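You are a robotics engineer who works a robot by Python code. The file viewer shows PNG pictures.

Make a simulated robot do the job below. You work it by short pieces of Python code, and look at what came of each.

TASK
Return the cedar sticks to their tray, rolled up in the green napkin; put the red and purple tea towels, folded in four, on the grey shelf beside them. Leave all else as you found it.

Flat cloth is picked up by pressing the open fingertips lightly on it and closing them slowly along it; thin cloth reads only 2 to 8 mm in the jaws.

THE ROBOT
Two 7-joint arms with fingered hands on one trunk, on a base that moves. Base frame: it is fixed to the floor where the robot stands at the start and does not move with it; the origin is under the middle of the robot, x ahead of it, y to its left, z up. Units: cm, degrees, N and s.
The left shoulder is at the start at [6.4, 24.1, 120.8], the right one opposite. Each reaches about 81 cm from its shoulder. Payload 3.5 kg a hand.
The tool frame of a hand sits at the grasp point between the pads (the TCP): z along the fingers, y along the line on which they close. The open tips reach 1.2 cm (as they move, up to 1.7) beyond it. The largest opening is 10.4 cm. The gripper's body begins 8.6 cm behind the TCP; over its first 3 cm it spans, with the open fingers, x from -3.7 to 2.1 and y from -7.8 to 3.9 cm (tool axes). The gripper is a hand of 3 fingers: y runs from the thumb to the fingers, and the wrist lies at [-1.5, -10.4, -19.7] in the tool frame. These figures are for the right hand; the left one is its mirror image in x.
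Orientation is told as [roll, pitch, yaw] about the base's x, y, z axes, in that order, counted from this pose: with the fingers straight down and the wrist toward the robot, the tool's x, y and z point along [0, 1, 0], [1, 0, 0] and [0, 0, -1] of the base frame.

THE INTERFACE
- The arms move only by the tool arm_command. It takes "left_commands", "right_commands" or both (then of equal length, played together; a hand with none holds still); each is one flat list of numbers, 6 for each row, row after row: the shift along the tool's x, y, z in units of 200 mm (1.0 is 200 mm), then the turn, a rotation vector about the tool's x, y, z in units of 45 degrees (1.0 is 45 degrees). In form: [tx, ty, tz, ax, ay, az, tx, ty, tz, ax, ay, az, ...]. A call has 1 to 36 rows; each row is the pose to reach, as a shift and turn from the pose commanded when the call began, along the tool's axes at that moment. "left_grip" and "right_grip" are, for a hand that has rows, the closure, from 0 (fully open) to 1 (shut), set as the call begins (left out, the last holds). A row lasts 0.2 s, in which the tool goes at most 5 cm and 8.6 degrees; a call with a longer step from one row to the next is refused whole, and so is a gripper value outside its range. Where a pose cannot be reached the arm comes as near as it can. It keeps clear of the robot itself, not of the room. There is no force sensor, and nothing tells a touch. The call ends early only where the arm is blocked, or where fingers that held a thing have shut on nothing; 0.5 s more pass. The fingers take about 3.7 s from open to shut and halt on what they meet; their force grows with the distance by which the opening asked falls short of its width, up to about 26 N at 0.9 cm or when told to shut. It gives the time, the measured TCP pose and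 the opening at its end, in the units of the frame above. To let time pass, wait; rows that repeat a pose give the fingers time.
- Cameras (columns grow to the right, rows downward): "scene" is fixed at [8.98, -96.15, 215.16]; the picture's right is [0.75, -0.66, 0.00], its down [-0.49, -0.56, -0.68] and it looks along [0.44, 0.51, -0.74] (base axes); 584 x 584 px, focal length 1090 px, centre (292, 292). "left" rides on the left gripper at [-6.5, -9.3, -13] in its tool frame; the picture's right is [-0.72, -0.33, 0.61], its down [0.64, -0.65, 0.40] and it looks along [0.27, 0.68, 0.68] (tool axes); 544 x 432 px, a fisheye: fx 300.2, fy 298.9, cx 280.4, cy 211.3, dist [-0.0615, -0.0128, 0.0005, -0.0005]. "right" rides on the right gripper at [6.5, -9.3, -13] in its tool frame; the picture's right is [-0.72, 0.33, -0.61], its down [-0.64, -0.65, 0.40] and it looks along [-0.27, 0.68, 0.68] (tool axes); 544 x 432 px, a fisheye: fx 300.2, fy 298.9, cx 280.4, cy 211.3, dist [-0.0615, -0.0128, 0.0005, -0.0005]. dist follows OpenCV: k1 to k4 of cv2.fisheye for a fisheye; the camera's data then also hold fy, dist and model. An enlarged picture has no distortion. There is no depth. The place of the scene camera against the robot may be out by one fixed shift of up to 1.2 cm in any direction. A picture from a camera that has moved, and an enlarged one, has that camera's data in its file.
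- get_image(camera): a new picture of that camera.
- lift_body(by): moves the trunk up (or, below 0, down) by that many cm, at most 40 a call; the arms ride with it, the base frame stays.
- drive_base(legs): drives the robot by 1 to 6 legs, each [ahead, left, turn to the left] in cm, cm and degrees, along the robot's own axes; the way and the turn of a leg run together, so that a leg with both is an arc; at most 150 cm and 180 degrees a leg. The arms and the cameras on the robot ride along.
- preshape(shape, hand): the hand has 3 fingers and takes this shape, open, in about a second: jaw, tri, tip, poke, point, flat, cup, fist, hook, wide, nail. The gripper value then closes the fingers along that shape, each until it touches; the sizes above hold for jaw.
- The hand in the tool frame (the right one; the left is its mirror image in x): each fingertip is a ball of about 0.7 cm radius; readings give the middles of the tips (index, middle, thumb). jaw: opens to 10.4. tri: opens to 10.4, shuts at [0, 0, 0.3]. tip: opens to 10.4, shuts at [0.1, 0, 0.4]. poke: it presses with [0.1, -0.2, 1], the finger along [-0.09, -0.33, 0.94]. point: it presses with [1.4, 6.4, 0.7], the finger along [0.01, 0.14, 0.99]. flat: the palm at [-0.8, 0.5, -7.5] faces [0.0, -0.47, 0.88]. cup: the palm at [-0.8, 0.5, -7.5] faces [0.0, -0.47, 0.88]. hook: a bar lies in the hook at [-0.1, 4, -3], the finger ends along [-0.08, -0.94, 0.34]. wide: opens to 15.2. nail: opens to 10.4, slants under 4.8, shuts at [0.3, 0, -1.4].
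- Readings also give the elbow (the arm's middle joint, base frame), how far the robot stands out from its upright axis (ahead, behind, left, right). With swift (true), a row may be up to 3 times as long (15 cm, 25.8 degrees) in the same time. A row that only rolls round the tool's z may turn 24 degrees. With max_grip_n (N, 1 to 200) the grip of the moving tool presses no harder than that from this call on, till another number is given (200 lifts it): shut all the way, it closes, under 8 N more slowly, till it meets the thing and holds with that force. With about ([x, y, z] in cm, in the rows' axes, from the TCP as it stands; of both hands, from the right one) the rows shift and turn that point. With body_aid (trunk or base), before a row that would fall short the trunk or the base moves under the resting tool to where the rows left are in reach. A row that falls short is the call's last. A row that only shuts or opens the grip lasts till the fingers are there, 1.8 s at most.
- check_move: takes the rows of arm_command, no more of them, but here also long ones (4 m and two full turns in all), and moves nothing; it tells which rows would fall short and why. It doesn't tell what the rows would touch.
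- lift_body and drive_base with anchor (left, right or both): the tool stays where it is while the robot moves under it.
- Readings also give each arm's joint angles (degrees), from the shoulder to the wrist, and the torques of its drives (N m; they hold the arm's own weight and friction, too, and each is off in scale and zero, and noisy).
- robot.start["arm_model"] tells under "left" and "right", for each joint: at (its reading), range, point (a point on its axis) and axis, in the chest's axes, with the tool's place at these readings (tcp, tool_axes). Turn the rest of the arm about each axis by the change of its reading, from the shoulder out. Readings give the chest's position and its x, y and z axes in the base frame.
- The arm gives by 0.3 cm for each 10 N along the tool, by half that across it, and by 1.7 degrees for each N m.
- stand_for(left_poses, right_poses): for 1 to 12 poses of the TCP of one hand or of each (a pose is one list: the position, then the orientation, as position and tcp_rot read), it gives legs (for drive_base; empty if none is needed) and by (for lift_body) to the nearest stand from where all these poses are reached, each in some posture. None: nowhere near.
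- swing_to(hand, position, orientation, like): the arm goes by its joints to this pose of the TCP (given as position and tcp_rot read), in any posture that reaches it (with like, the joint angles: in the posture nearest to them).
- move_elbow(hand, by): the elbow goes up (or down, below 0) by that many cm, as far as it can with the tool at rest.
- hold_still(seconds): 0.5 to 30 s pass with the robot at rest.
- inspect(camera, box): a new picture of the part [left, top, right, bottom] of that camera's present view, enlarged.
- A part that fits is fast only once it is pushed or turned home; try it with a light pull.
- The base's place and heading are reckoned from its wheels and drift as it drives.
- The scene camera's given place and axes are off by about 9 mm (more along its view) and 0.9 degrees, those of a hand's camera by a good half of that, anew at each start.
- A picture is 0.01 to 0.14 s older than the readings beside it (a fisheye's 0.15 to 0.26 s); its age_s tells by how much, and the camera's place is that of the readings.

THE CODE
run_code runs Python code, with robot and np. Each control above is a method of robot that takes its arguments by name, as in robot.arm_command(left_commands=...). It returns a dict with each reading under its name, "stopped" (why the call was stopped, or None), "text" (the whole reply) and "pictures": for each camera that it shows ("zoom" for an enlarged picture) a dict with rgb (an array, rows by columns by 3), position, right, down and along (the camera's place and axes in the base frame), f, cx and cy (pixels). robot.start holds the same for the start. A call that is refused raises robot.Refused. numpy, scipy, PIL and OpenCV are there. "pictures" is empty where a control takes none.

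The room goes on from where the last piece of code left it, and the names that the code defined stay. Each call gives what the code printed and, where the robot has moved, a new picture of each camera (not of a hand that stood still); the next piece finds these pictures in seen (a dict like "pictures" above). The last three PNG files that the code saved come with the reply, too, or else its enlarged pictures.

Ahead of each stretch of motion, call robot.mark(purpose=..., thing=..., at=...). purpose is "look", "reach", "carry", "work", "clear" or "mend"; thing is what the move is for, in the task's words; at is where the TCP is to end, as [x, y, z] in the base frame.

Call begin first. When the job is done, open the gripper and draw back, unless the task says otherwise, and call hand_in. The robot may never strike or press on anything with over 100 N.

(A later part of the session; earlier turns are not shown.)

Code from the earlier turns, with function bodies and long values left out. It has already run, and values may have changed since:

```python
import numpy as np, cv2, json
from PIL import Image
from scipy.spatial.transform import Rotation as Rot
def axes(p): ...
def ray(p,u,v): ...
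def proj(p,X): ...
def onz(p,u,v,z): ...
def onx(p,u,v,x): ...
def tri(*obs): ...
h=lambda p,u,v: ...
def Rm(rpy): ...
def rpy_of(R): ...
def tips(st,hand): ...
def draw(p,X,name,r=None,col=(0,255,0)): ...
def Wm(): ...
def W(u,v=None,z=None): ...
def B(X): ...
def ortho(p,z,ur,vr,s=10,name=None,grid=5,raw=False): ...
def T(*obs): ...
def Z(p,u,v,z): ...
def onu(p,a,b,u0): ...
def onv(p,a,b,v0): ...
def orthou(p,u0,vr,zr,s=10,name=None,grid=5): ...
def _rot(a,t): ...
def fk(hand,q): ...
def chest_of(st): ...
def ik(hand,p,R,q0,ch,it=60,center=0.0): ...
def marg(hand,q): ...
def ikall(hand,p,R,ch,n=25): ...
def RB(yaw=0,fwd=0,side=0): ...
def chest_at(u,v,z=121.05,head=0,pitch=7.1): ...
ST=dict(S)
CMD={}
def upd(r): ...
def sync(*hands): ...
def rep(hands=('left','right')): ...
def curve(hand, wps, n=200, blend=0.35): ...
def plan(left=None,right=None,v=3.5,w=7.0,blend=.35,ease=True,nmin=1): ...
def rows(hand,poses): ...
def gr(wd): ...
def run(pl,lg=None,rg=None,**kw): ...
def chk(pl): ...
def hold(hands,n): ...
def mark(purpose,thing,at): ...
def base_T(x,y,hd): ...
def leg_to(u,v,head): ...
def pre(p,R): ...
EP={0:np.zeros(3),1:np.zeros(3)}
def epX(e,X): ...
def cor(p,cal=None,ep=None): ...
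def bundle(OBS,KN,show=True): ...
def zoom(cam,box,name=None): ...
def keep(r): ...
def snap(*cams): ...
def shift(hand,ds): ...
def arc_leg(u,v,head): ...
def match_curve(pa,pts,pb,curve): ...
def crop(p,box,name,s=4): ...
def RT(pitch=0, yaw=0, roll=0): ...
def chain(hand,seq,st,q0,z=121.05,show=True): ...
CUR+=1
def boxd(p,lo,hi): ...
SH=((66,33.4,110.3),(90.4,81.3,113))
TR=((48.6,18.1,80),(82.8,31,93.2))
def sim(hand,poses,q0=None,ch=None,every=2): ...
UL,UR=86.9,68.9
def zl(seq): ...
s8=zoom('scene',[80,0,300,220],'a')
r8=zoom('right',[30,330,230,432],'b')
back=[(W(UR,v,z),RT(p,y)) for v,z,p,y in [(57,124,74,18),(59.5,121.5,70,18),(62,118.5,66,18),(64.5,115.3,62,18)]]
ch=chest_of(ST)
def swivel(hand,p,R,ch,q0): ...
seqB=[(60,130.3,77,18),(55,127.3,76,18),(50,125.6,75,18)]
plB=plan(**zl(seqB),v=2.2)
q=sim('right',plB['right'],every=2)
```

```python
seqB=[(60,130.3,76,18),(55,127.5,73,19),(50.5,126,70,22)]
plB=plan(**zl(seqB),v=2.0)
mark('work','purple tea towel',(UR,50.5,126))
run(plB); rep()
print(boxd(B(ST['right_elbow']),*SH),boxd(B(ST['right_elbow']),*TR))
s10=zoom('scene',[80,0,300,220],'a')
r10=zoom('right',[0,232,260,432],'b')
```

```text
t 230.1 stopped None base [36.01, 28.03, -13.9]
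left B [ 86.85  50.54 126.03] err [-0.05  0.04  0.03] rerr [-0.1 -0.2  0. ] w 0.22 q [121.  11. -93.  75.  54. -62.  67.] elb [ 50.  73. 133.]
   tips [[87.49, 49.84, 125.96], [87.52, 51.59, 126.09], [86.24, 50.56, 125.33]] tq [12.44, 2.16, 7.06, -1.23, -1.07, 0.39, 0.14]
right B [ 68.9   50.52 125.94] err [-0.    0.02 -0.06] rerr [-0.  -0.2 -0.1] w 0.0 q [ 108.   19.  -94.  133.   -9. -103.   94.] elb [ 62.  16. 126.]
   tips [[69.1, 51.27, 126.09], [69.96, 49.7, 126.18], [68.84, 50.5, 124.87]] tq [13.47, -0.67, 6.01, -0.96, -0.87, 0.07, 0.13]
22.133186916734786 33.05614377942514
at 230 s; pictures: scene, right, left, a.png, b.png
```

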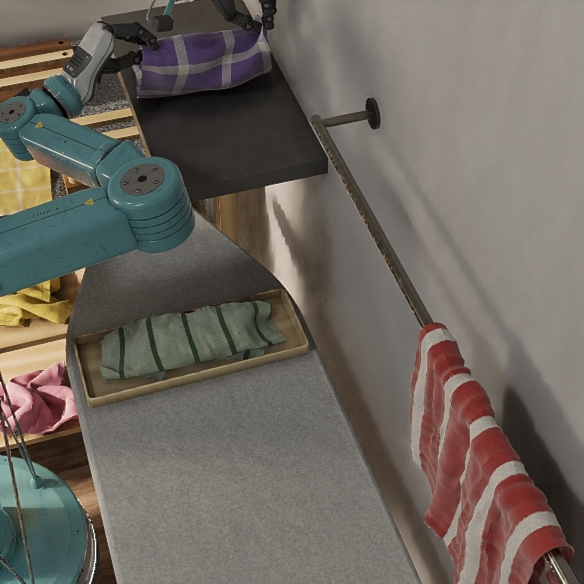

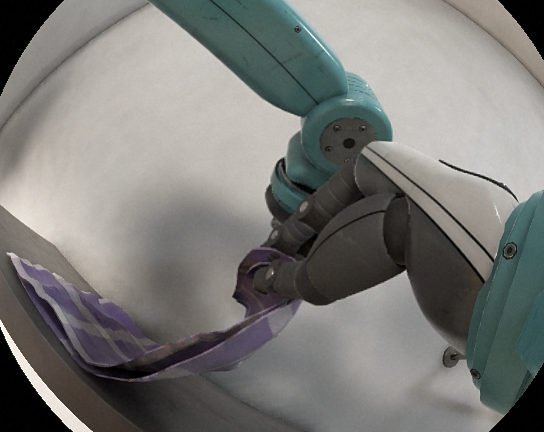

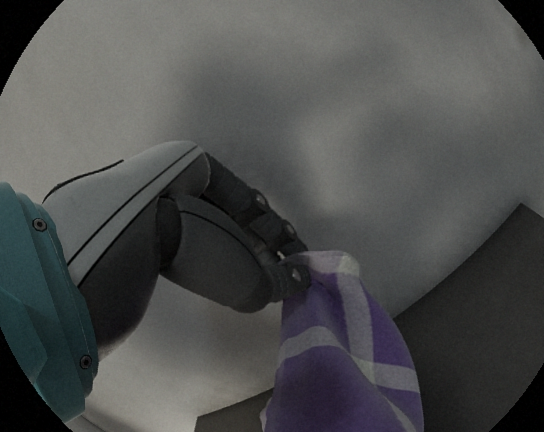

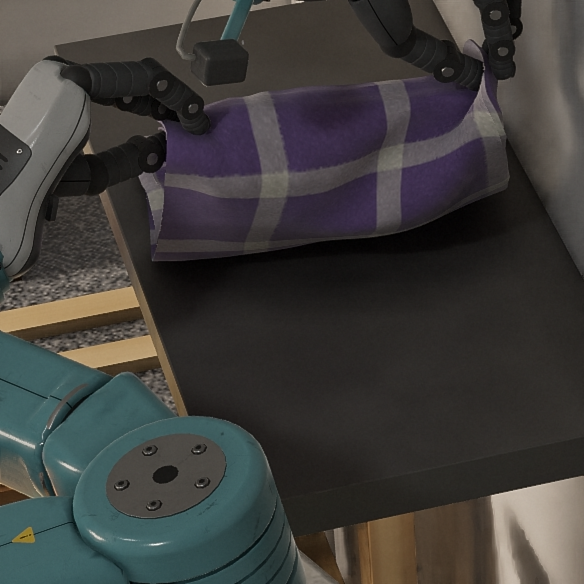

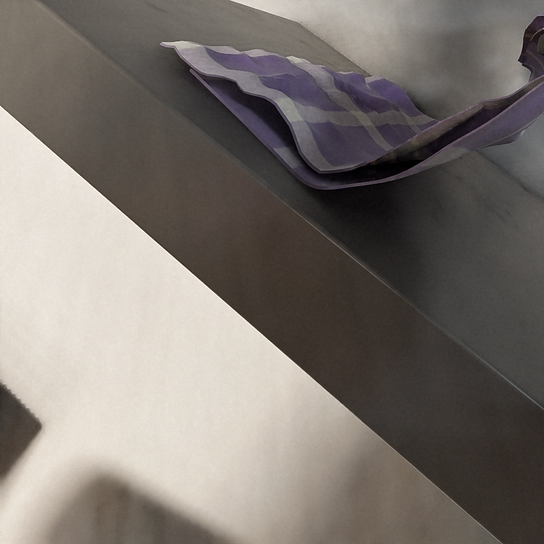

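```python
print(B(cor(r10)['position']))
for nm,px in [('inner corner',(162,43)),('outer corner',(190,70)),('touch',(310,187)),('far',(372,76)),('mid',(290,58))]:
    print(nm,[Z(r10,*px,z).round(1).tolist() for z in (113.2,113.6,114.2)],onu(r10,*px,67.6).round(1),onu(r10,*px,88.3).round(1))
print('shelf front top edge',Z(r10,300,210,113),Z(r10,544,410,113),Z(r10,60,15,113), 'corner',Z(r10,302,22,113))
r11=zoom('right',[0,235,170,405],'a')
l11=zoom('left',[170,300,330,432],'b')
```

```text
[ 51.49  50.72 121.29]
inner corner [[69.4, 68.6, 113.2], [68.6, 67.7, 113.6], [67.2, 66.4, 114.2]] [ 67.6  66.8 114. ] [ 88.3  87.4 104.7]
outer corner [[69.1, 65.9, 113.2], [68.2, 65.2, 113.6], [66.9, 64.1, 114.2]] [ 67.6  64.7 113.9] [ 88.3  82.6 104.4]
touch [[67.7, 56.3, 113.2], [66.9, 56.0, 113.6], [65.7, 55.6, 114.2]] [ 67.6  56.3 113.3] [ 88.3  63.4 102.9]
far [[91.0, 67.6, 113.2], [89.1, 66.8, 113.6], [86.2, 65.5, 114.2]] [ 67.6  57.6 118. ] [ 88.3  66.4 113.8]
mid [[79.0, 69.2, 113.2], [77.6, 68.3, 113.6], [75.6, 66.9, 114.2]] [ 67.6  61.5 116.6] [ 88.3  75.5 110.5]
shelf front top edge [ 66.7   55.63 113.  ] [ 66.51  43.55 113.  ] [ 66.85  70.48 113.  ] corner [ 93.6   81.84 113.  ]
at 230 s; pictures: a.png, b.png
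```

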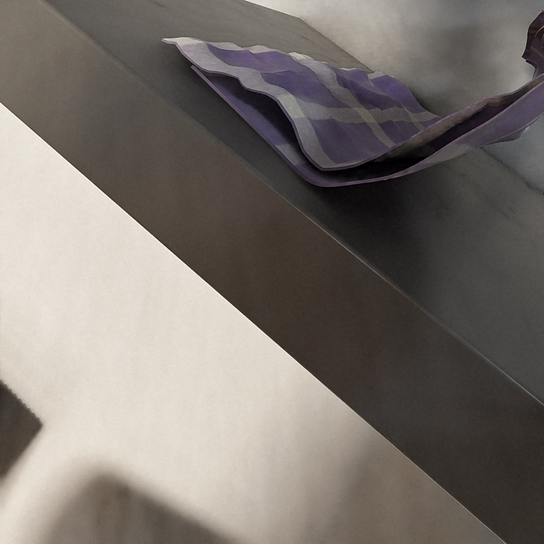

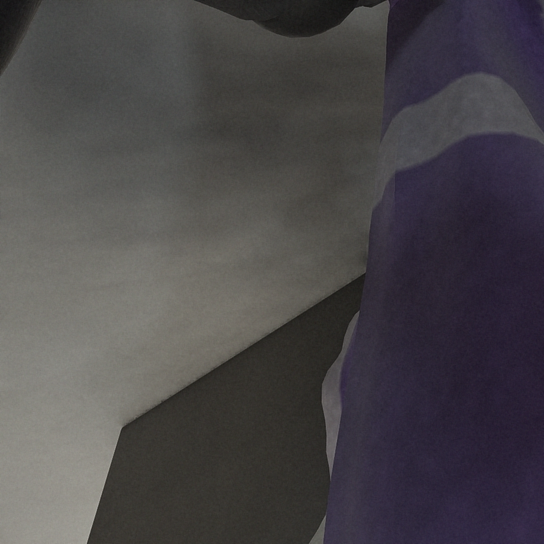

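```python
for px in [(322,400),(358,312),(310,540)]: print(Z(l11,*px,113.7).round(1))
seqC=[(54.8,125.3,69,21),(59.3,122.6,67,20),(63,119,64,19),(64.8,116.6,62,18)]
plC=plan(left=[((UL,v,z-0.3),RT(30)) for v,z,p,y in seqC],right=[((UR,v,z),RT(p,y)) for v,z,p,y in seqC],v=2.0)
chk(plC)
mark('work','purple tea towel',(UR,64.8,116.6))
run(plC); rep()
print(boxd(B(ST['right_elbow']),*SH),boxd(B(ST['right_elbow']),*TR))
s12=zoom('scene',[100,0,290,190],'a')
P=snap('left','right')
Image.fromarray(P['right']['rgb']).resize((1088,864),Image.LANCZOS).save('b.png')
Image.fromarray(P['left']['rgb']).resize((1088,864),Image.LANCZOS).save('c.png')
```

```text
[ 86.9  66.2 113.7]
[ 89.1  64.6 113.7]
[ 83.3  66.2 113.7]
every row is in reach
left fingertips at the last pose, as now bent (base frame): [[106.0, 22.9, 116.2], [106.8, 24.6, 116.4], [105.0, 24.2, 115.7]]
right fingertips at the last pose, as now bent (base frame): [[89.8, 31.7, 116.7], [89.8, 30.0, 116.7], [89.1, 31.2, 115.4]]
t 232.8 stopped None base [36.01, 28.03, -13.9]
left B [ 86.84  64.77 116.3 ] err [-0.06 -0.03 -0.  ] rerr [-0.1 -0.3  0.1] w 0.21 q [112.  34. -97.  90.  44. -50.  67.] elb [ 46.  84. 127.]
   tips [[87.48, 64.08, 116.23], [87.51, 65.83, 116.36], [86.23, 64.8, 115.6]] tq [12.81, -0.23, 7.68, -1.13, -0.91, 0.28, 0.11]
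right B [ 68.97  64.79 116.61] err [ 0.07 -0.01  0.01] rerr [-0.  -0.1 -0. ] w 0.0 q [  90.   -9.  -92.   99.  -16. -101.   88.] elb [ 59.  31. 117.]
   tips [[69.24, 65.53, 116.69], [70.0, 63.91, 116.75], [68.77, 64.74, 115.56]] tq [13.07, -1.7, 5.57, 0.52, -0.98, 0.32, 0.17]
8.361682742457539 23.70000000000003
at 233 s; pictures: scene, right, left, a.png, b.png, c.png
```

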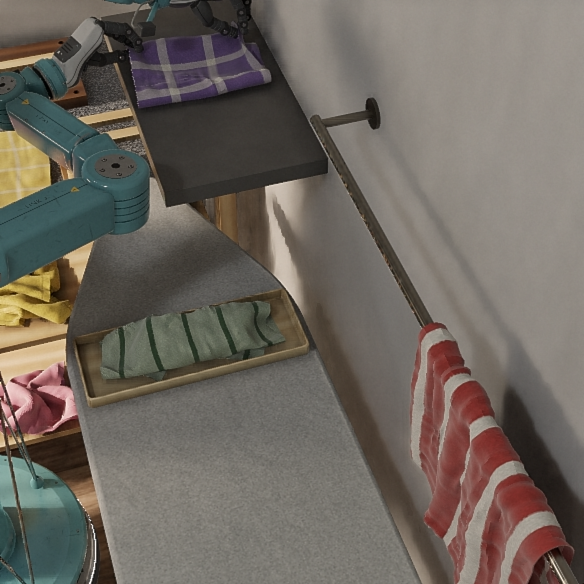

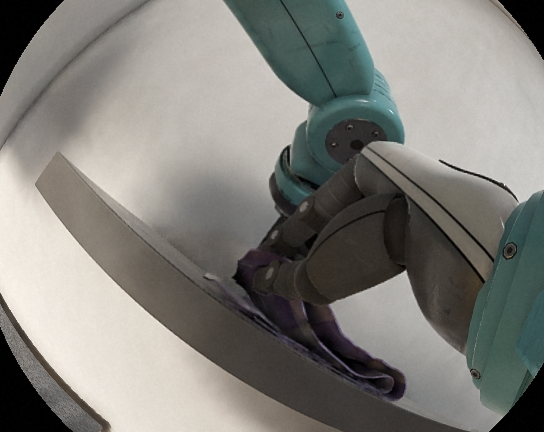

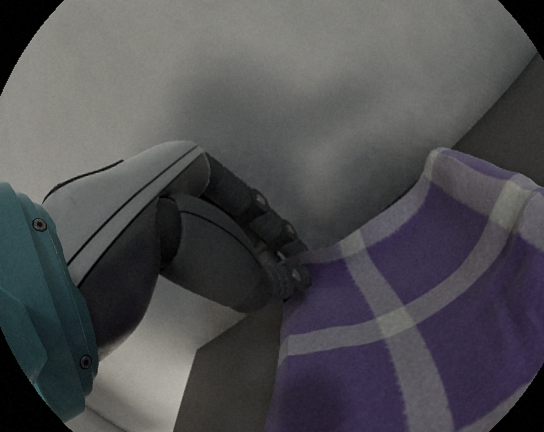

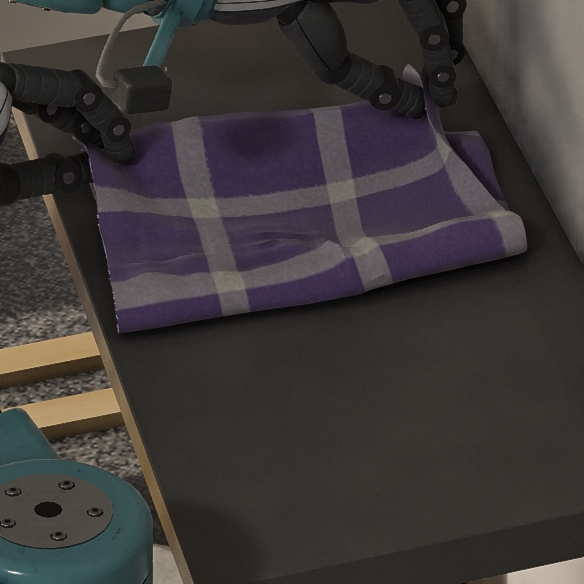

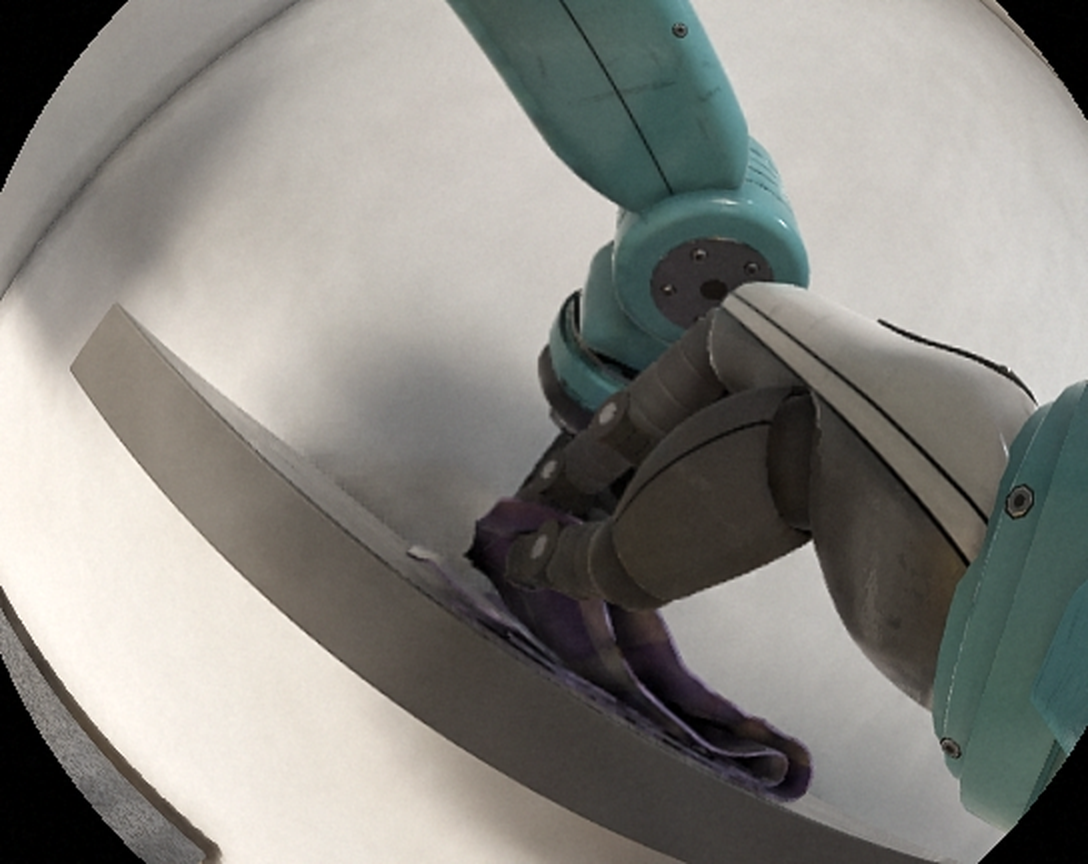

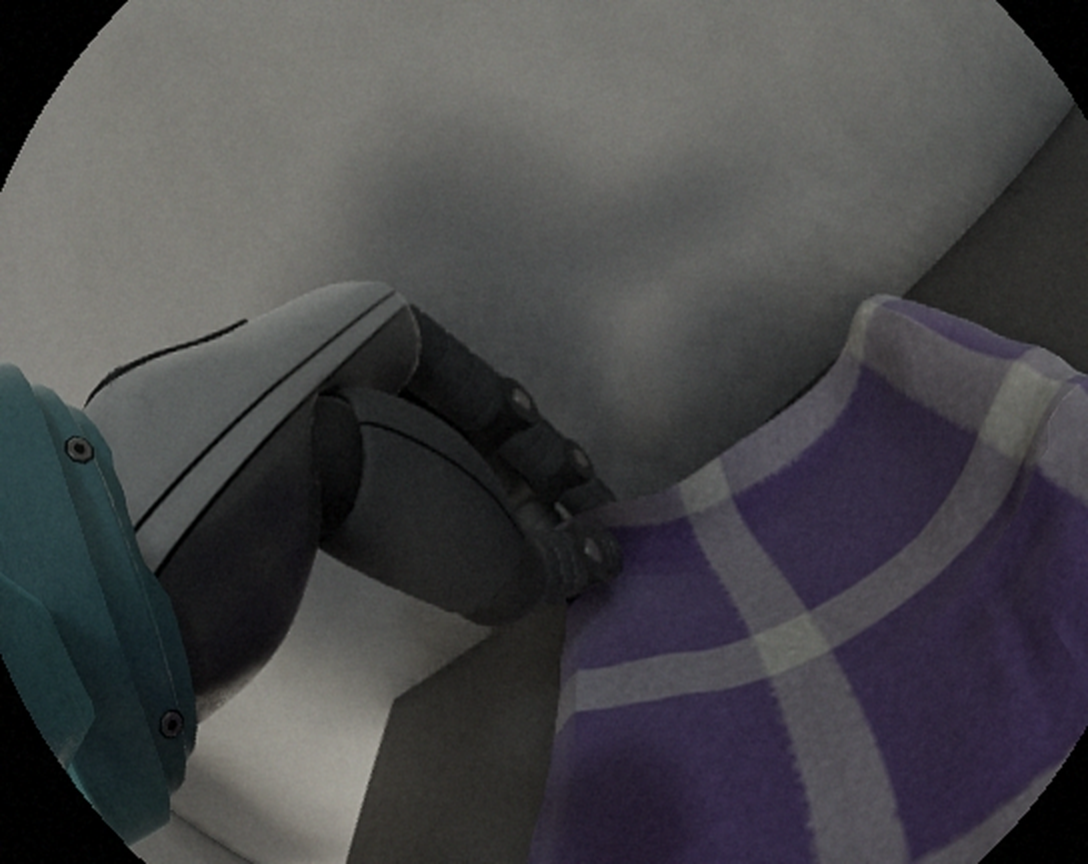

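```python
r13=zoom('right',[185,230,305,350],'b')
Lp=P['left']; Rp=P['right']
print('bottom inner corner',onu(Rp,205,275,67.6),onu(Rp,205,275,68.2))
print('top edge tri', T((Lp,281,337),(s12,322,109)))
for px in [(283,310),(280,345),(275,385),(267,430)]: print('L',[Z(Lp,*px,z).round(1).tolist() for z in (114.5,115.5,116.5)])
for px in [(130,125),(200,116),(300,110),(380,103)]: print('S',[Z(s12,*px,z).round(1).tolist() for z in (114.5,115.5,116.5)])
print('bottom far corner',Z(s12,478,132,113.6),'fold near',Z(s12,118,332,113.8),'fold far',Z(s12,527,250,114))
```

```text
bottom inner corner [ 67.6   67.76 113.58] [ 68.2   67.82 113.56]
top edge tri (array([ 80.57,  64.85, 116.71]), array([0.05, 0.05]))
L [[86.1, 67.0, 114.5], [84.4, 66.0, 115.5], [82.8, 65.0, 116.5]]
L [[83.1, 67.2, 114.5], [81.8, 66.2, 115.5], [80.5, 65.2, 116.5]]
L [[80.3, 67.4, 114.5], [79.3, 66.4, 115.5], [78.3, 65.4, 116.5]]
L [[77.6, 67.8, 114.5], [76.9, 66.7, 115.5], [76.2, 65.7, 116.5]]
S [[71.1, 69.8, 114.5], [70.9, 68.3, 115.5], [70.6, 66.8, 116.5]]
S [[74.9, 69.5, 114.5], [74.6, 68.0, 115.5], [74.3, 66.5, 116.5]]
S [[80.1, 68.3, 114.5], [79.8, 66.8, 115.5], [79.5, 65.3, 116.5]]
S [[84.4, 67.6, 114.5], [84.1, 66.1, 115.5], [83.7, 64.6, 116.5]]
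bottom far corner [ 89.03  64.58 113.6 ] fold near [ 66.57  53.1  113.8 ] fold far [ 88.14  52.95 114.  ]
at 233 s; pictures: b.png
```

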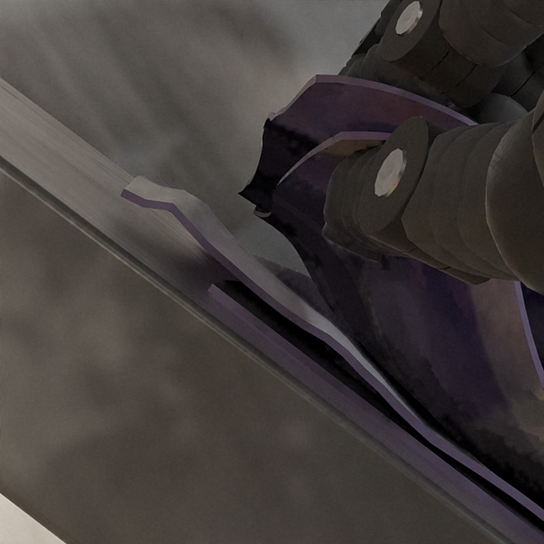

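```python
mark('clear','purple tea towel',(62.5,62.8,118.3))
pr=shift('right',[(0,0.1,0.0),(0,0.2,0.05),(0,0.25,0.1),(0,0.3,0.15)])
c0=CMD['right']; CMD['right']=pr[-1]
pr+=plan(right=[((66,64.6,116.7),RT(62,18)),((62.5,62.8,118.3),RT(61,18))],v=1.5)['right']; CMD['right']=c0
n=len(pr)
pleft=shift('left',[(0,0.2*min(1,(i+1)/4),-0.6*min(1,(i+1)/4)) for i in range(n)])
pl={'left':pleft,'right':pr}; chk(pl)
run(pl,rg=2.4); rep()
s13=zoom('scene',[100,0,290,190],'a')
r13=zoom('right',[150,230,400,432],'b')
```

```text
every row is in reach
left fingertips at the last pose, as now bent (base frame): [[106.1, 23.1, 115.6], [106.8, 24.8, 115.8], [105.1, 24.3, 115.1]]
right fingertips at the last pose, as now bent (base frame): [[83.1, 32.5, 118.4], [83.1, 30.8, 118.4], [82.4, 32.0, 117.2]]
t 235.4 stopped None base [36.01, 28.03, -13.9]
left B [ 86.88  64.94 115.73] err [-0.02 -0.06  0.03] rerr [-0.1 -0.3  0.1] w 0.22 q [111.  34. -97.  90.  43. -49.  68.] elb [ 46.  84. 127.]
   tips [[87.52, 64.25, 115.66], [87.55, 66.0, 115.79], [86.27, 64.97, 115.03]] tq [12.78, -0.05, 7.66, -0.4, -0.88, 0.26, 0.14]
right B [ 62.43  62.8  118.3 ] err [-0.07  0.   -0.  ] rerr [-0.3  0.  -0.2] w 2.42 q [  87.  -12.  -89.  110.  -20. -113.   79.] elb [ 58.  32. 116.]
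   tips [[63.46, 63.82, 119.8], [64.01, 62.11, 119.79], [61.83, 62.6, 116.4]] tq [11.71, -0.76, 5.76, 0.76, -0.95, 0.25, 0.09]
at 235 s; pictures: scene, right, left, a.png, b.png
```

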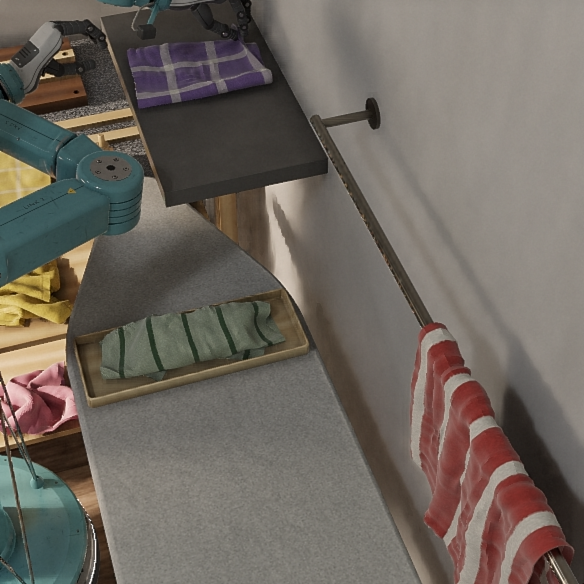

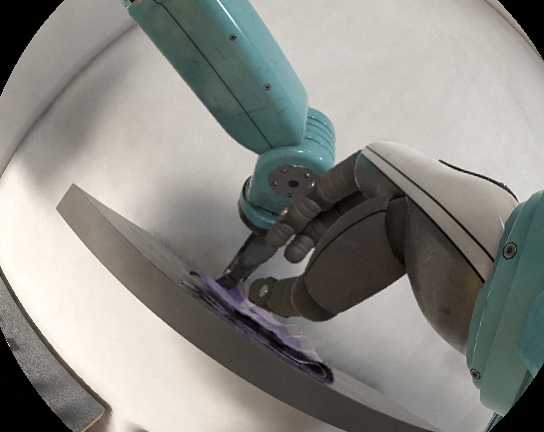

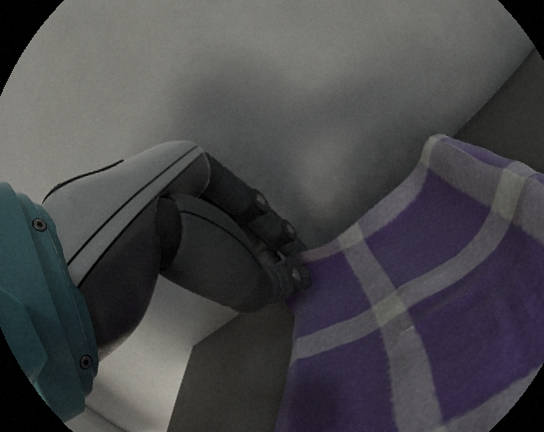

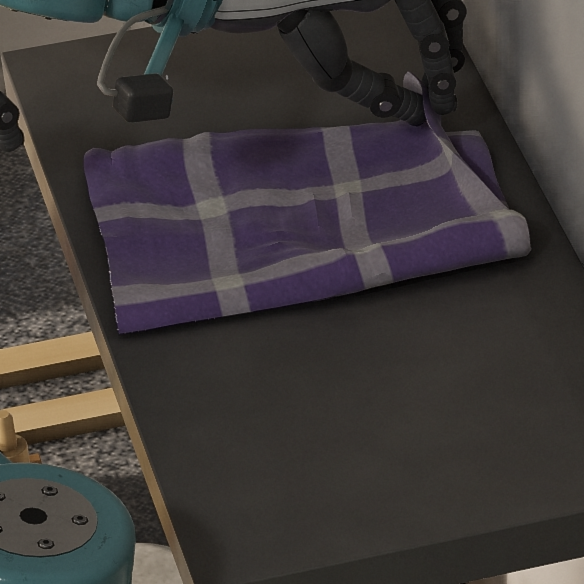

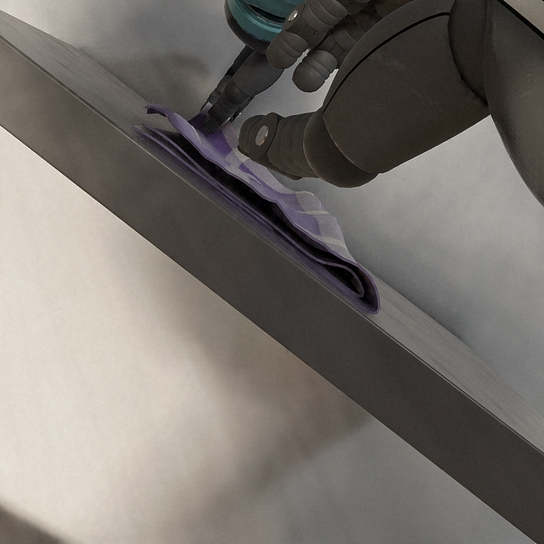

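```python
mark('clear','purple tea towel',(86.9,65,121))
pleft=shift('left',[(0,0,0),(0,0,0.1),(0.05,0,0.3),(0.1,0,0.7),(0.15,0,1.5),(0.2,0,2.8),(0.1,0,4.3),(0,0,5.3)])
pl={'left':pleft}; chk(pl)
run(pl,lg=2.2); rep(['left'])
s14=zoom('scene',[100,0,290,190],'a')
pl=plan(left=[((83,63,132),RT(28,4)),((77.7,59.4,141.3),RT(25,10))],right=[((62,53,125),RT(54,18)),((70,43,135),RT(38,14)),((81.8,36.2,141.3),RT(25,10))],v=3.5)
chk(pl); _=sim('right',pl['right'])
```

```text
every row is in reach
left fingertips at the last pose, as now bent (base frame): [[106.1, 23.1, 120.9], [106.8, 24.8, 121.1], [105.1, 24.3, 120.4]]
t 238.3 stopped None base [36.01, 28.03, -13.9]
left B [ 86.87  64.96 121.02] err [-0.03 -0.04  0.02] rerr [-0.1 -0.3  0.1] w 2.18 q [117.  33. -96.  86.  52. -51.  61.] elb [ 46.  83. 129.]
   tips [[88.73, 64.35, 121.49], [88.62, 66.03, 121.57], [85.49, 65.03, 119.79]] tq [12.85, -0.71, 7.17, -0.79, -0.81, 0.43, 0.16]
right hand would fall short: row 7, 8, 9, 10, 11, 12 (row 7: joint 2, 6 at its end (1 is at the shoulder); short by 2.0 cm and 2.0 degrees; another posture of the arm reaches the last pose; with body_aid the robot looks for a place from which the rows are in reach)
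left fingertips at the last pose, as now bent (base frame): [[96.7, 21.6, 141.6], [97.1, 23.3, 141.7], [93.6, 23.0, 140.2]]
right fingertips at the last pose, as now bent (base frame): [[91.4, -0.1, 141.7], [91.0, -1.7, 141.7], [87.8, 0.2, 140.2]]
[ 62.4  61.4 119.3] [  71.  -13.  -77.  114.  -35. -106.   59.] m 9 e 0.0 elb [ 56.  32. 108.] dE 10.4 dF 13.4 dTray 15.2 cam 21.2
[ 62.2  55.8 123.1] [  56.  -18.  -61.  126.  -41. -103.   32.] m 5 e 0.0 elb [ 52.  34. 103.] dE 16.0 dF 16.7 dTray 10.5 cam 23.1
[ 63.8  50.8 127.2] [  65.  -19.  -47.  130.  -31. -113.   23.] m 2 e 0.0 elb [ 54.  34. 107.] dE 12.1 dF 14.3 dTray 14.6 cam 24.6
[ 67.1  46.7 131.4] [  73.  -23.  -29.  125.  -27. -115.   10.] m 0 e 1.4 elb [ 55.  35. 112.] dE 10.9 dF 14.2 dTray 18.9 cam 26.5
[ 70.9  42.8 135.2] [  84.  -23.  -13.  115.  -23. -115.    2.] m 0 e 3.0 elb [ 57.  35. 117.] dE 10.0 dF 16.1 dTray 24.1 cam 29.2
[ 76.   39.5 138.2] [  95.  -11.  -11.   99.   -6. -115.   11.] m 0 e 2.7 elb [ 60.  30. 122.] dE 11.6 dF 18.9 dTray 28.9 cam 32.0
[ 80.8  36.8 140.8] [ 110.   12.  -34.   81.   32. -109.   32.] m 6 e 0.0 elb [ 61.  18. 130.] dE 23.2 dF 27.1 dTray 36.5 cam 35.4
[ 81.8  36.2 141.3] [ 119.   20.  -50.   76.   47. -100.   39.] m 15 e 0.0 elb [ 59.  15. 133.] dE 28.3 dF 30.9 dTray 40.1 cam 36.2
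at 238 s; pictures: scene, left, a.png
```

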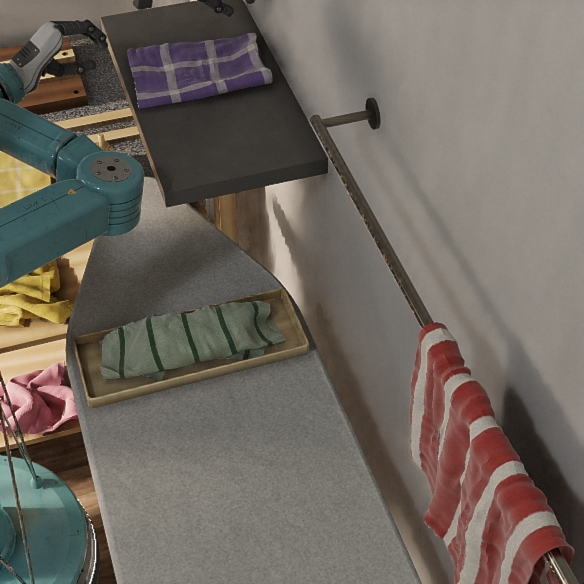

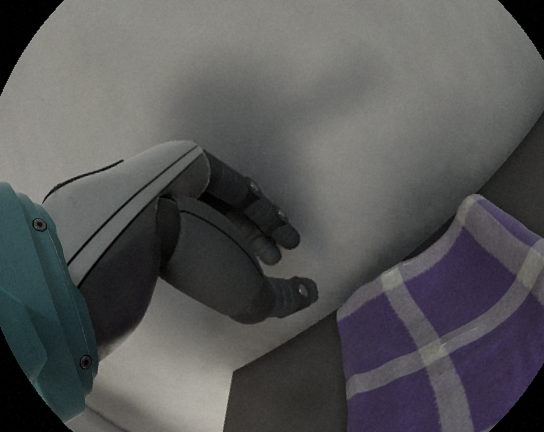

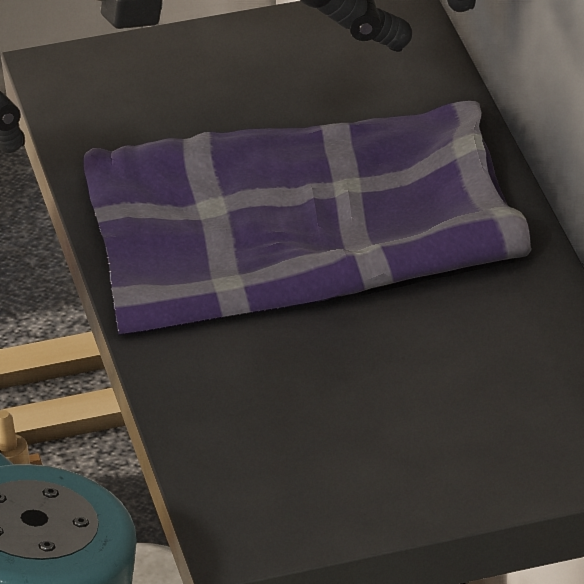

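```python
pl=plan(left=[((84,64,132),RT(28,4)),((77.7,59.4,141.3),RT(25,10))],right=[((66,57,124.5),RT(64,21)),((75,47,133),RT(50,20)),((81.8,36.2,141.3),RT(25,10))],v=3.5)
chk(pl); _=sim('right',pl['right'])
sr=zoom('scene',[384,300,584,584],'a')
print(onu(sr,*proj(cor(sr),W(83.2,-18.5,133.7)),83.2), proj(cor(sr),W(83.2,-18.5,133.7)), proj(cor(sr),W(83.2,-45.5,133.7)))
```

```text
every row is in reach
left fingertips at the last pose, as now bent (base frame): [[96.7, 21.6, 141.6], [97.1, 23.3, 141.7], [93.6, 23.0, 140.2]]
right fingertips at the last pose, as now bent (base frame): [[91.4, -0.1, 141.7], [91.0, -1.7, 141.7], [87.8, 0.2, 140.2]]
[ 63.   61.9 119.3] [  71.  -12.  -78.  113.  -35. -104.   61.] m 11 e 0.0 elb [ 56.  32. 108.] dE 10.1 dF 13.0 dTray 15.3 cam 20.5
[ 65.2  58.3 123.1] [ 61. -11. -64. 120. -39. -93.  45.] m 12 e 0.0 elb [ 54.  30. 104.] dE 13.5 dF 13.5 dTray 11.0 cam 19.4
[ 68.5  54.2 126.8] [ 67.  -6. -53. 124. -25. -95.  40.] m 17 e 0.0 elb [ 57.  28. 107.] dE 10.8 dF 10.4 dTray 13.8 cam 19.1
[ 72.2  50.1 130.4] [ 78.   2. -44. 122.  -6. -99.  41.] m 16 e 0.0 elb [ 61.  24. 113.] dE 10.5 dF 9.5 dTray 19.3 cam 20.6
[ 75.6  45.8 133.9] [ 94.  15. -46. 115.  19. -99.  51.] m 16 e 0.0 elb [ 62.  17. 121.] dE 18.2 dF 17.5 dTray 27.8 cam 24.0
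[ 78.6  41.3 137.4] [117.  27. -62. 100.  46. -91.  58.] m 24 e 0.0 elb [ 60.  11. 131.] dE 29.4 dF 28.8 dTray 38.8 cam 29.6
[ 81.2  37.1 140.6] [130.  27. -72.  81.  63. -88.  50.] m 27 e 0.0 elb [ 57.  11. 137.] dE 33.8 dF 34.5 dTray 43.9 cam 34.9
[ 81.8  36.2 141.3] [132.  26. -74.  76.  66. -88.  47.] m 27 e 0.0 elb [ 56.  11. 137.] dE 34.4 dF 35.4 dTray 44.8 cam 36.2
[ 83.2  -18.49 133.7 ] [275.34  51.13] [533.89 510.01]
at 238 s; pictures: scene, a.png
```

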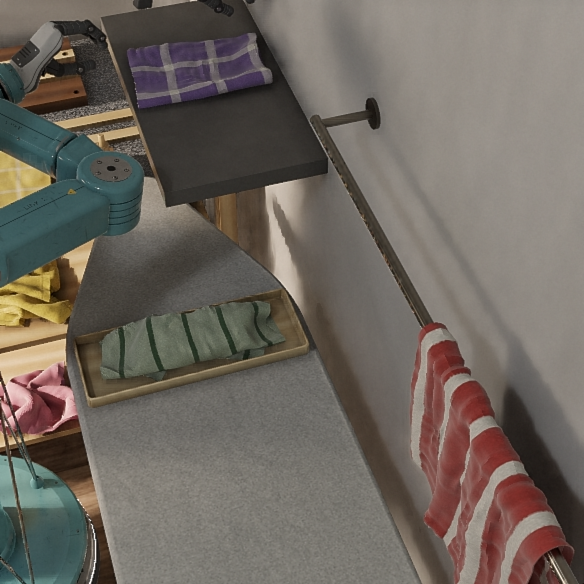

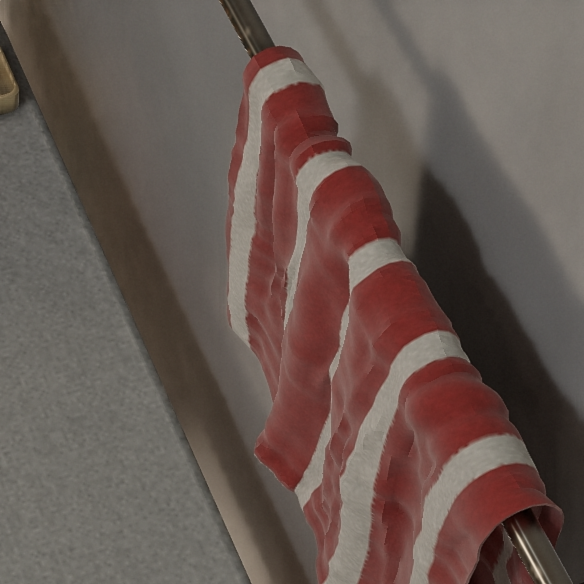

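```python
mark('reach','red tea towel',(79.5,-43.7,141.3))
ok=run(pl,lg=5.2,rg=5.2); rep()
if ok:
    leg=arc_leg(21,-27,0); print(leg)
    r=robot.drive_base(legs=[leg]); upd(r); sync(); CUR+=1; EP[CUR]=np.zeros(3)
    rep()
    P=snap()
    Image.fromarray(P['right']['rgb']).resize((1088,864),Image.LANCZOS).save('b.png')
    Image.fromarray(P['left']['rgb']).resize((1088,864),Image.LANCZOS).save('a.png')
```

```text
t 241.6 stopped None base [36.01, 28.03, -13.9]
left B [ 77.65  59.4  141.29] err [-0.05 -0.   -0.01] rerr [-0.  -0.3 -0.1] w 5.14 q [140.  18. -87.  71.  74. -81.  54.] elb [ 43.  76. 141.]
   tips [[80.89, 59.43, 142.37], [80.62, 60.98, 142.36], [74.76, 58.87, 139.55]] tq [10.45, 1.5, 5.65, -1.45, -1.0, 0.42, 0.17]
right B [ 81.69  36.14 141.28] err [-0.11 -0.06 -0.02] rerr [ 0.2 -0.2 -0. ] w 5.02 q [ 119.   20.  -49.   77.   47. -101.   39.] elb [ 59.  15. 133.]
   tips [[84.73, 37.28, 142.32], [85.0, 35.64, 142.29], [78.79, 35.59, 139.63]] tq [14.55, 0.08, 3.37, 0.04, -0.6, 0.78, 0.16]
[-6.4223030526332625, -67.03531091827035, -10.1]
t 245.7 stopped None base [8.35, -32.91, -24.8]
left B [ 80.09 -18.97 141.31] err [0. 0. 0.] rerr [0. 0. 0.] w 5.14 q [140.  18. -87.  71.  74. -81.  54.] elb [ 49.   4. 141.]
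   tips [[83.27, -19.56, 142.39], [83.3, -17.98, 142.38], [77.15, -18.92, 139.57]] tq [9.84, 1.28, 5.51, -1.81, -0.97, 0.42, 0.14]
right B [ 79.64 -42.54 141.31] err [0. 0. 0.] rerr [0. 0. 0.] w 5.02 q [ 119.   20.  -49.   77.   46. -101.   39.] elb [ 54. -59. 133.]
   tips [[82.83, -42.0, 142.36], [82.78, -43.67, 142.33], [76.69, -42.52, 139.65]] tq [15.01, -0.26, 3.45, -0.32, -0.5, 0.75, 0.1]
at 246 s; pictures: scene, right, left, b.png, a.png
```

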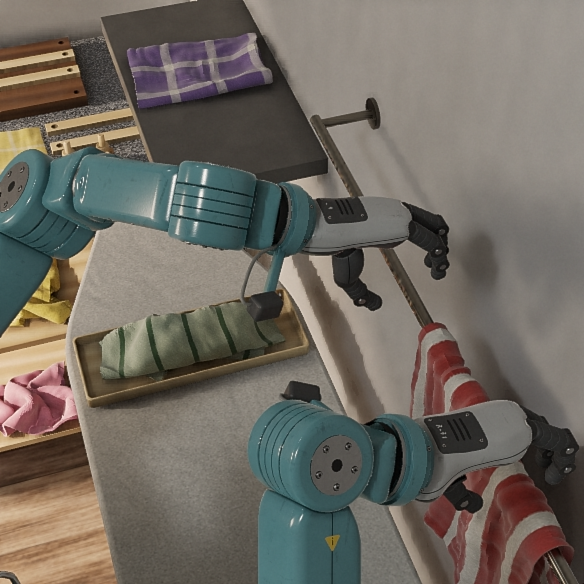

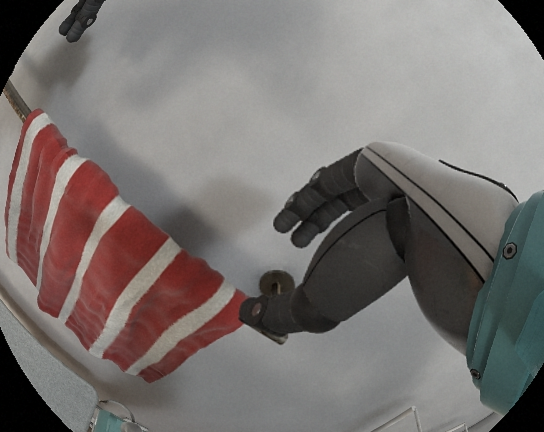

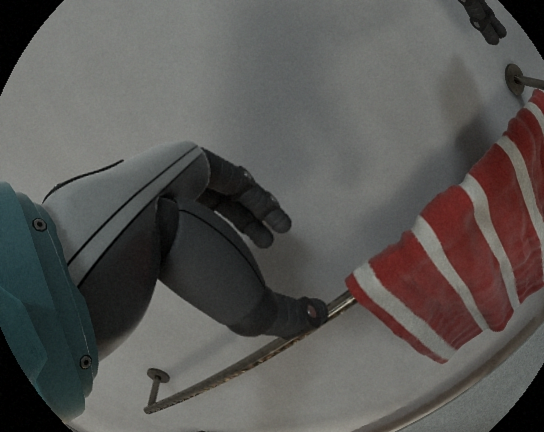

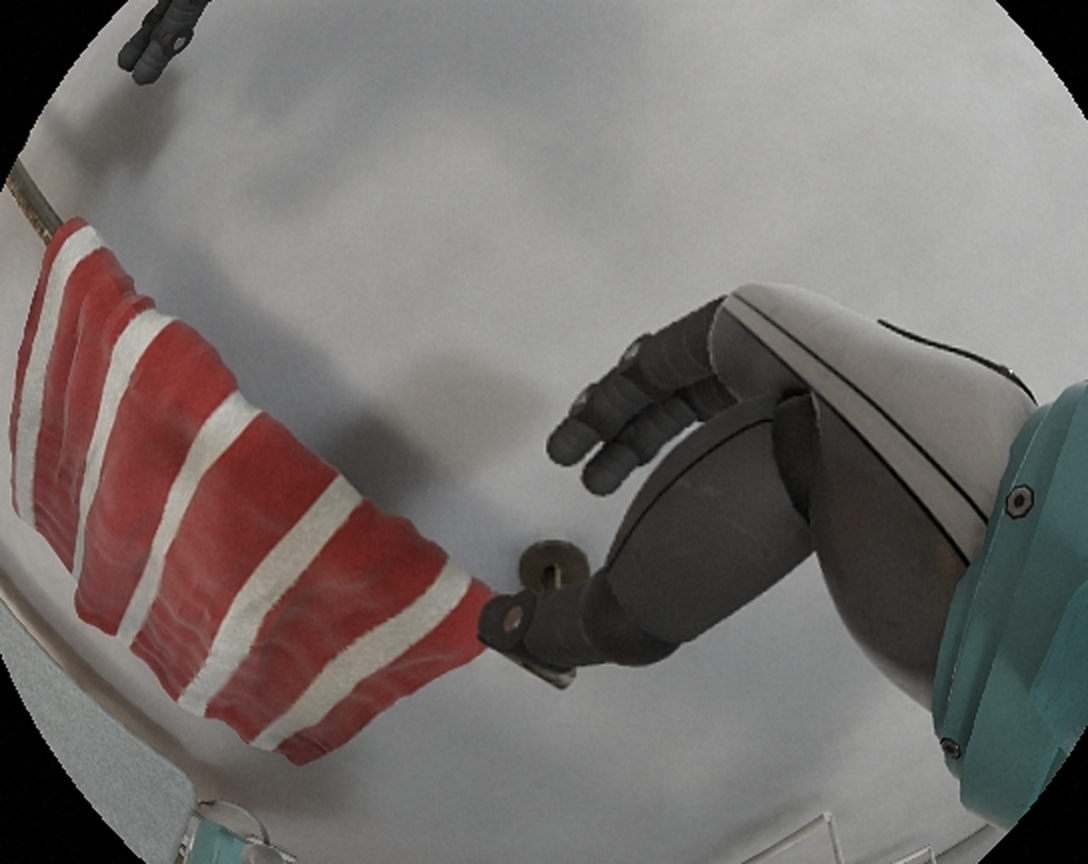

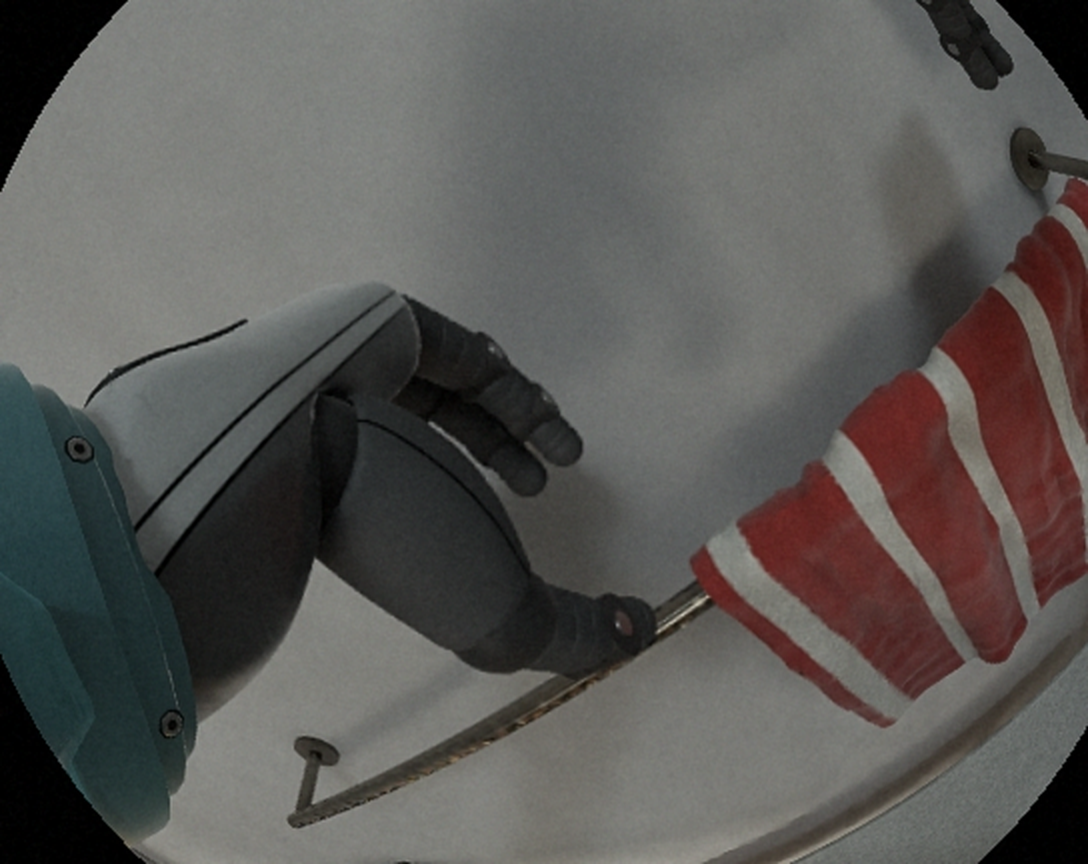

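```python
Lp=P['left']; Rp=P['right']
la=zoom('left',[320,200,470,380],'a')
ra=zoom('right',[150,220,320,390],'b')
sa=zoom('scene',[330,230,584,520])
draw(cor(sa),np.vstack([tips(ST,'left'),tips(ST,'right')]),'c',r=.7)
print('left edge top',T((Lp,346,279),(Rp,37,109)))
print('stripe2 top',T((Lp,416,222),(Rp,81,156)))
print('stripe3 top',T((Lp,465,181),(Rp,123,201)))
print('stripe4 top',T((Lp,501,139),(Rp,174,242)))
print('stripe5 top',T((Lp,528,105),(Rp,230,286)))
print('mount R',T((Lp,515,79),(Rp,276,286)))
print('bottom left',T((Lp,444,362),(Rp,9,257)))
print('rail L end',onu(Lp,147,410,83.2),'rail R end',onu(Rp,284,340,83.2))
```

```text
left edge top (array([ 83.37, -19.66, 135.17]), array([0.1, 0.1]))
stripe2 top (array([ 83.84, -26.7 , 134.84]), array([0.01, 0.01]))
stripe3 top (array([ 83.78, -32.12, 134.49]), array([0.05, 0.05]))
stripe4 top (array([ 83.52, -37.38, 134.88]), array([0.05, 0.05]))
stripe5 top (array([ 83.92, -43.33, 134.49]), array([0.02, 0.02]))
mount R (array([ 90.91, -49.83, 132.86]), array([0.05, 0.05]))
bottom left (array([ 83.45, -20.05, 111.96]), array([0.04, 0.04]))
rail L end [ 83.2   16.37 133.86] rail R end [ 83.2  -50.83 133.26]
at 246 s; pictures: a.png, b.png, c.png
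```

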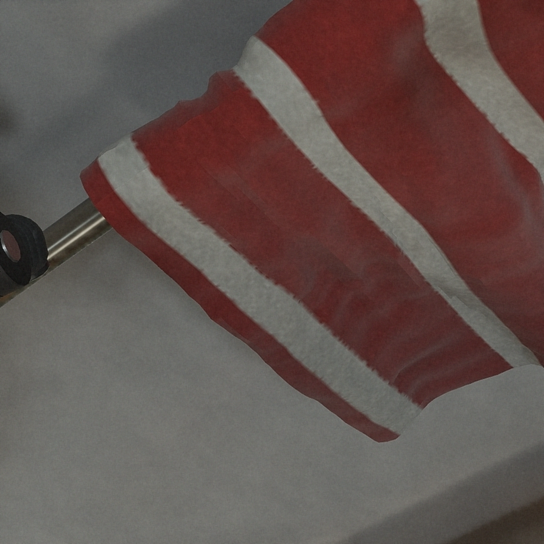

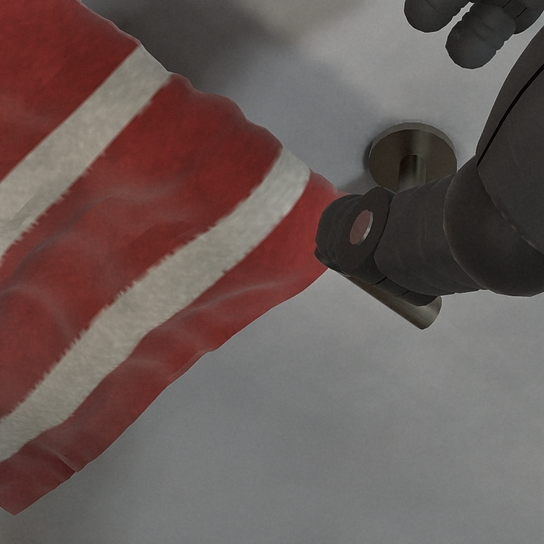

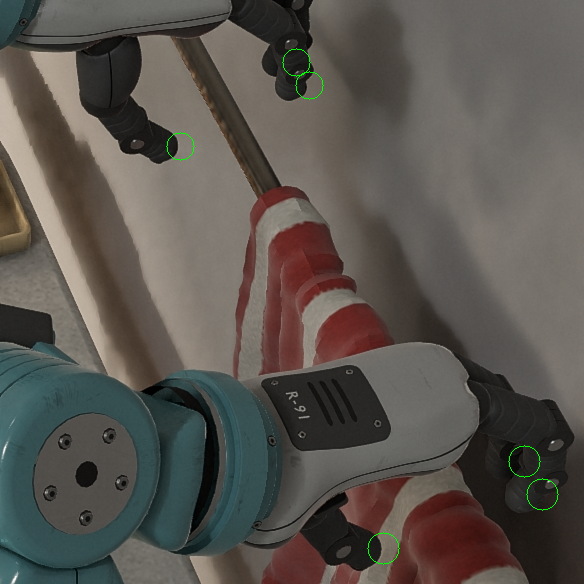

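```python
from scipy.optimize import least_squares
X=np.vstack([tips(ST,'left'),tips(ST,'right')]); c=cor(sa)
obs=np.array([(291,86),(277,62),(163,147),(502,465),(520,497),(366,551)],float)
print(proj(c,X).round(0))
def f(d): return (proj(c,X+W(d[0],d[1],0))-obs).ravel()
o=least_squares(f,[0,0]); print(o.x,o.fun.round(1))
for sl in (slice(0,3),slice(3,6)):
    o2=least_squares(lambda d:(proj(c,X[sl]+W(d[0],d[1],0))-obs[sl]).ravel(),[0,0]); print(o2.x)
print(EP)
# rail axis in the odometry frame from the hand cameras
for px in [(95,218),(60,244)]: print('L rail',onu(la,*px,84.1).round(2))
print('R rail',onu(ra,400,300,84.1).round(2))
print('left edge',onu(la,82,178,84.1).round(2),onu(la,105,218,83.2).round(2),'right edge',onu(ra,345,193,84.1).round(2),onu(ra,330,270,83.0).round(2))
print('bottom right',onu(ra,14,514,83.5).round(1))
```

```text
[[309.  85.]
 [296.  62.]
 [180. 146.]
 [524. 461.]
 [542. 494.]
 [383. 548.]]
[-0.85  0.16] [ 0.2  0.5  1.6  2.2 -0.4  0.5  1.  -1.9  1.1 -0.3 -3.3 -0.1]
[-0.84  0.23]
[-0.85  0.12]
{0: array([-0.37, -0.21, -0.29]), 1: array([0., 0., 0.]), 2: array([0., 0., 0.]), 3: array([0., 0., 0.]), 4: array([0., 0., 0.]), 5: array([0., 0., 0.]), 6: array([0., 0., 0.]), 7: array([0., 0., 0.]), 8: array([0., 0., 0.]), 9: array([0., 0., 0.])}
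L rail [ 84.1  -18.44 132.63]
L rail [ 84.1  -16.62 132.61]
R rail [ 84.1  -50.29 132.19]
left edge [ 84.1  -19.3  134.54] [ 83.2  -19.02 133.17] right edge [ 84.1  -45.4  134.65] [ 83.   -46.74 132.53]
bottom right [ 83.5 -46.9 110.1]
at 246 s; pictures: none, as the robot has not moved
```

```python
VL,VR=-20.8,-44.1; du=0.85
mark('reach','red tea towel',(83.1+du,VR,133.55))
pl=plan(left=[((82.2+du,VL,137.8),RT(19)),((83.1+du,VL,133.55),RT(15))],right=[((82.2+du,VR,137.8),RT(19)),((83.1+du,VR,133.55),RT(15))],v=1.8)
chk(pl)
run(pl); rep()
la=zoom('left',[230,180,390,340],'a')
ra=zoom('right',[170,180,330,340],'b')
sa=zoom('scene',[384,250,584,584],'c')
```

```text
every row is in reach
left fingertips at the last pose, as now bent (base frame): [[71.0, -55.0, 134.0], [71.7, -53.5, 134.0], [65.3, -51.8, 132.4]]
right fingertips at the last pose, as now bent (base frame): [[62.0, -75.2, 134.0], [61.3, -76.8, 134.0], [55.8, -73.1, 132.4]]
t 247.5 stopped None base [8.35, -32.92, -24.8]
left B [ 84.   -20.8  133.52] err [ 0.05 -0.   -0.03] rerr [ 0.1 -0.  -0. ] w 5.14 q [132.  12. -88.  61.  75. -81.  51.] elb [ 53.   0. 138.]
   tips [[87.34, -21.34, 134.02], [87.34, -19.76, 134.01], [80.8, -20.81, 132.33]] tq [11.27, 1.38, 5.55, -1.42, -0.78, 0.37, 0.12]
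right B [ 83.96 -44.15 133.55] err [ 0.01 -0.05 -0.  ] rerr [ 0.1 -0.   0.1] w 5.02 q [112.  20. -50.  69.  48. -97.  34.] elb [ 55. -59. 130.]
   tips [[87.28, -43.55, 134.03], [87.26, -45.22, 133.99], [80.77, -44.18, 132.43]] tq [16.93, -0.78, 3.99, 0.12, -0.37, 0.72, 0.1]
at 247 s; pictures: scene, right, left, a.png, b.png, c.png
```

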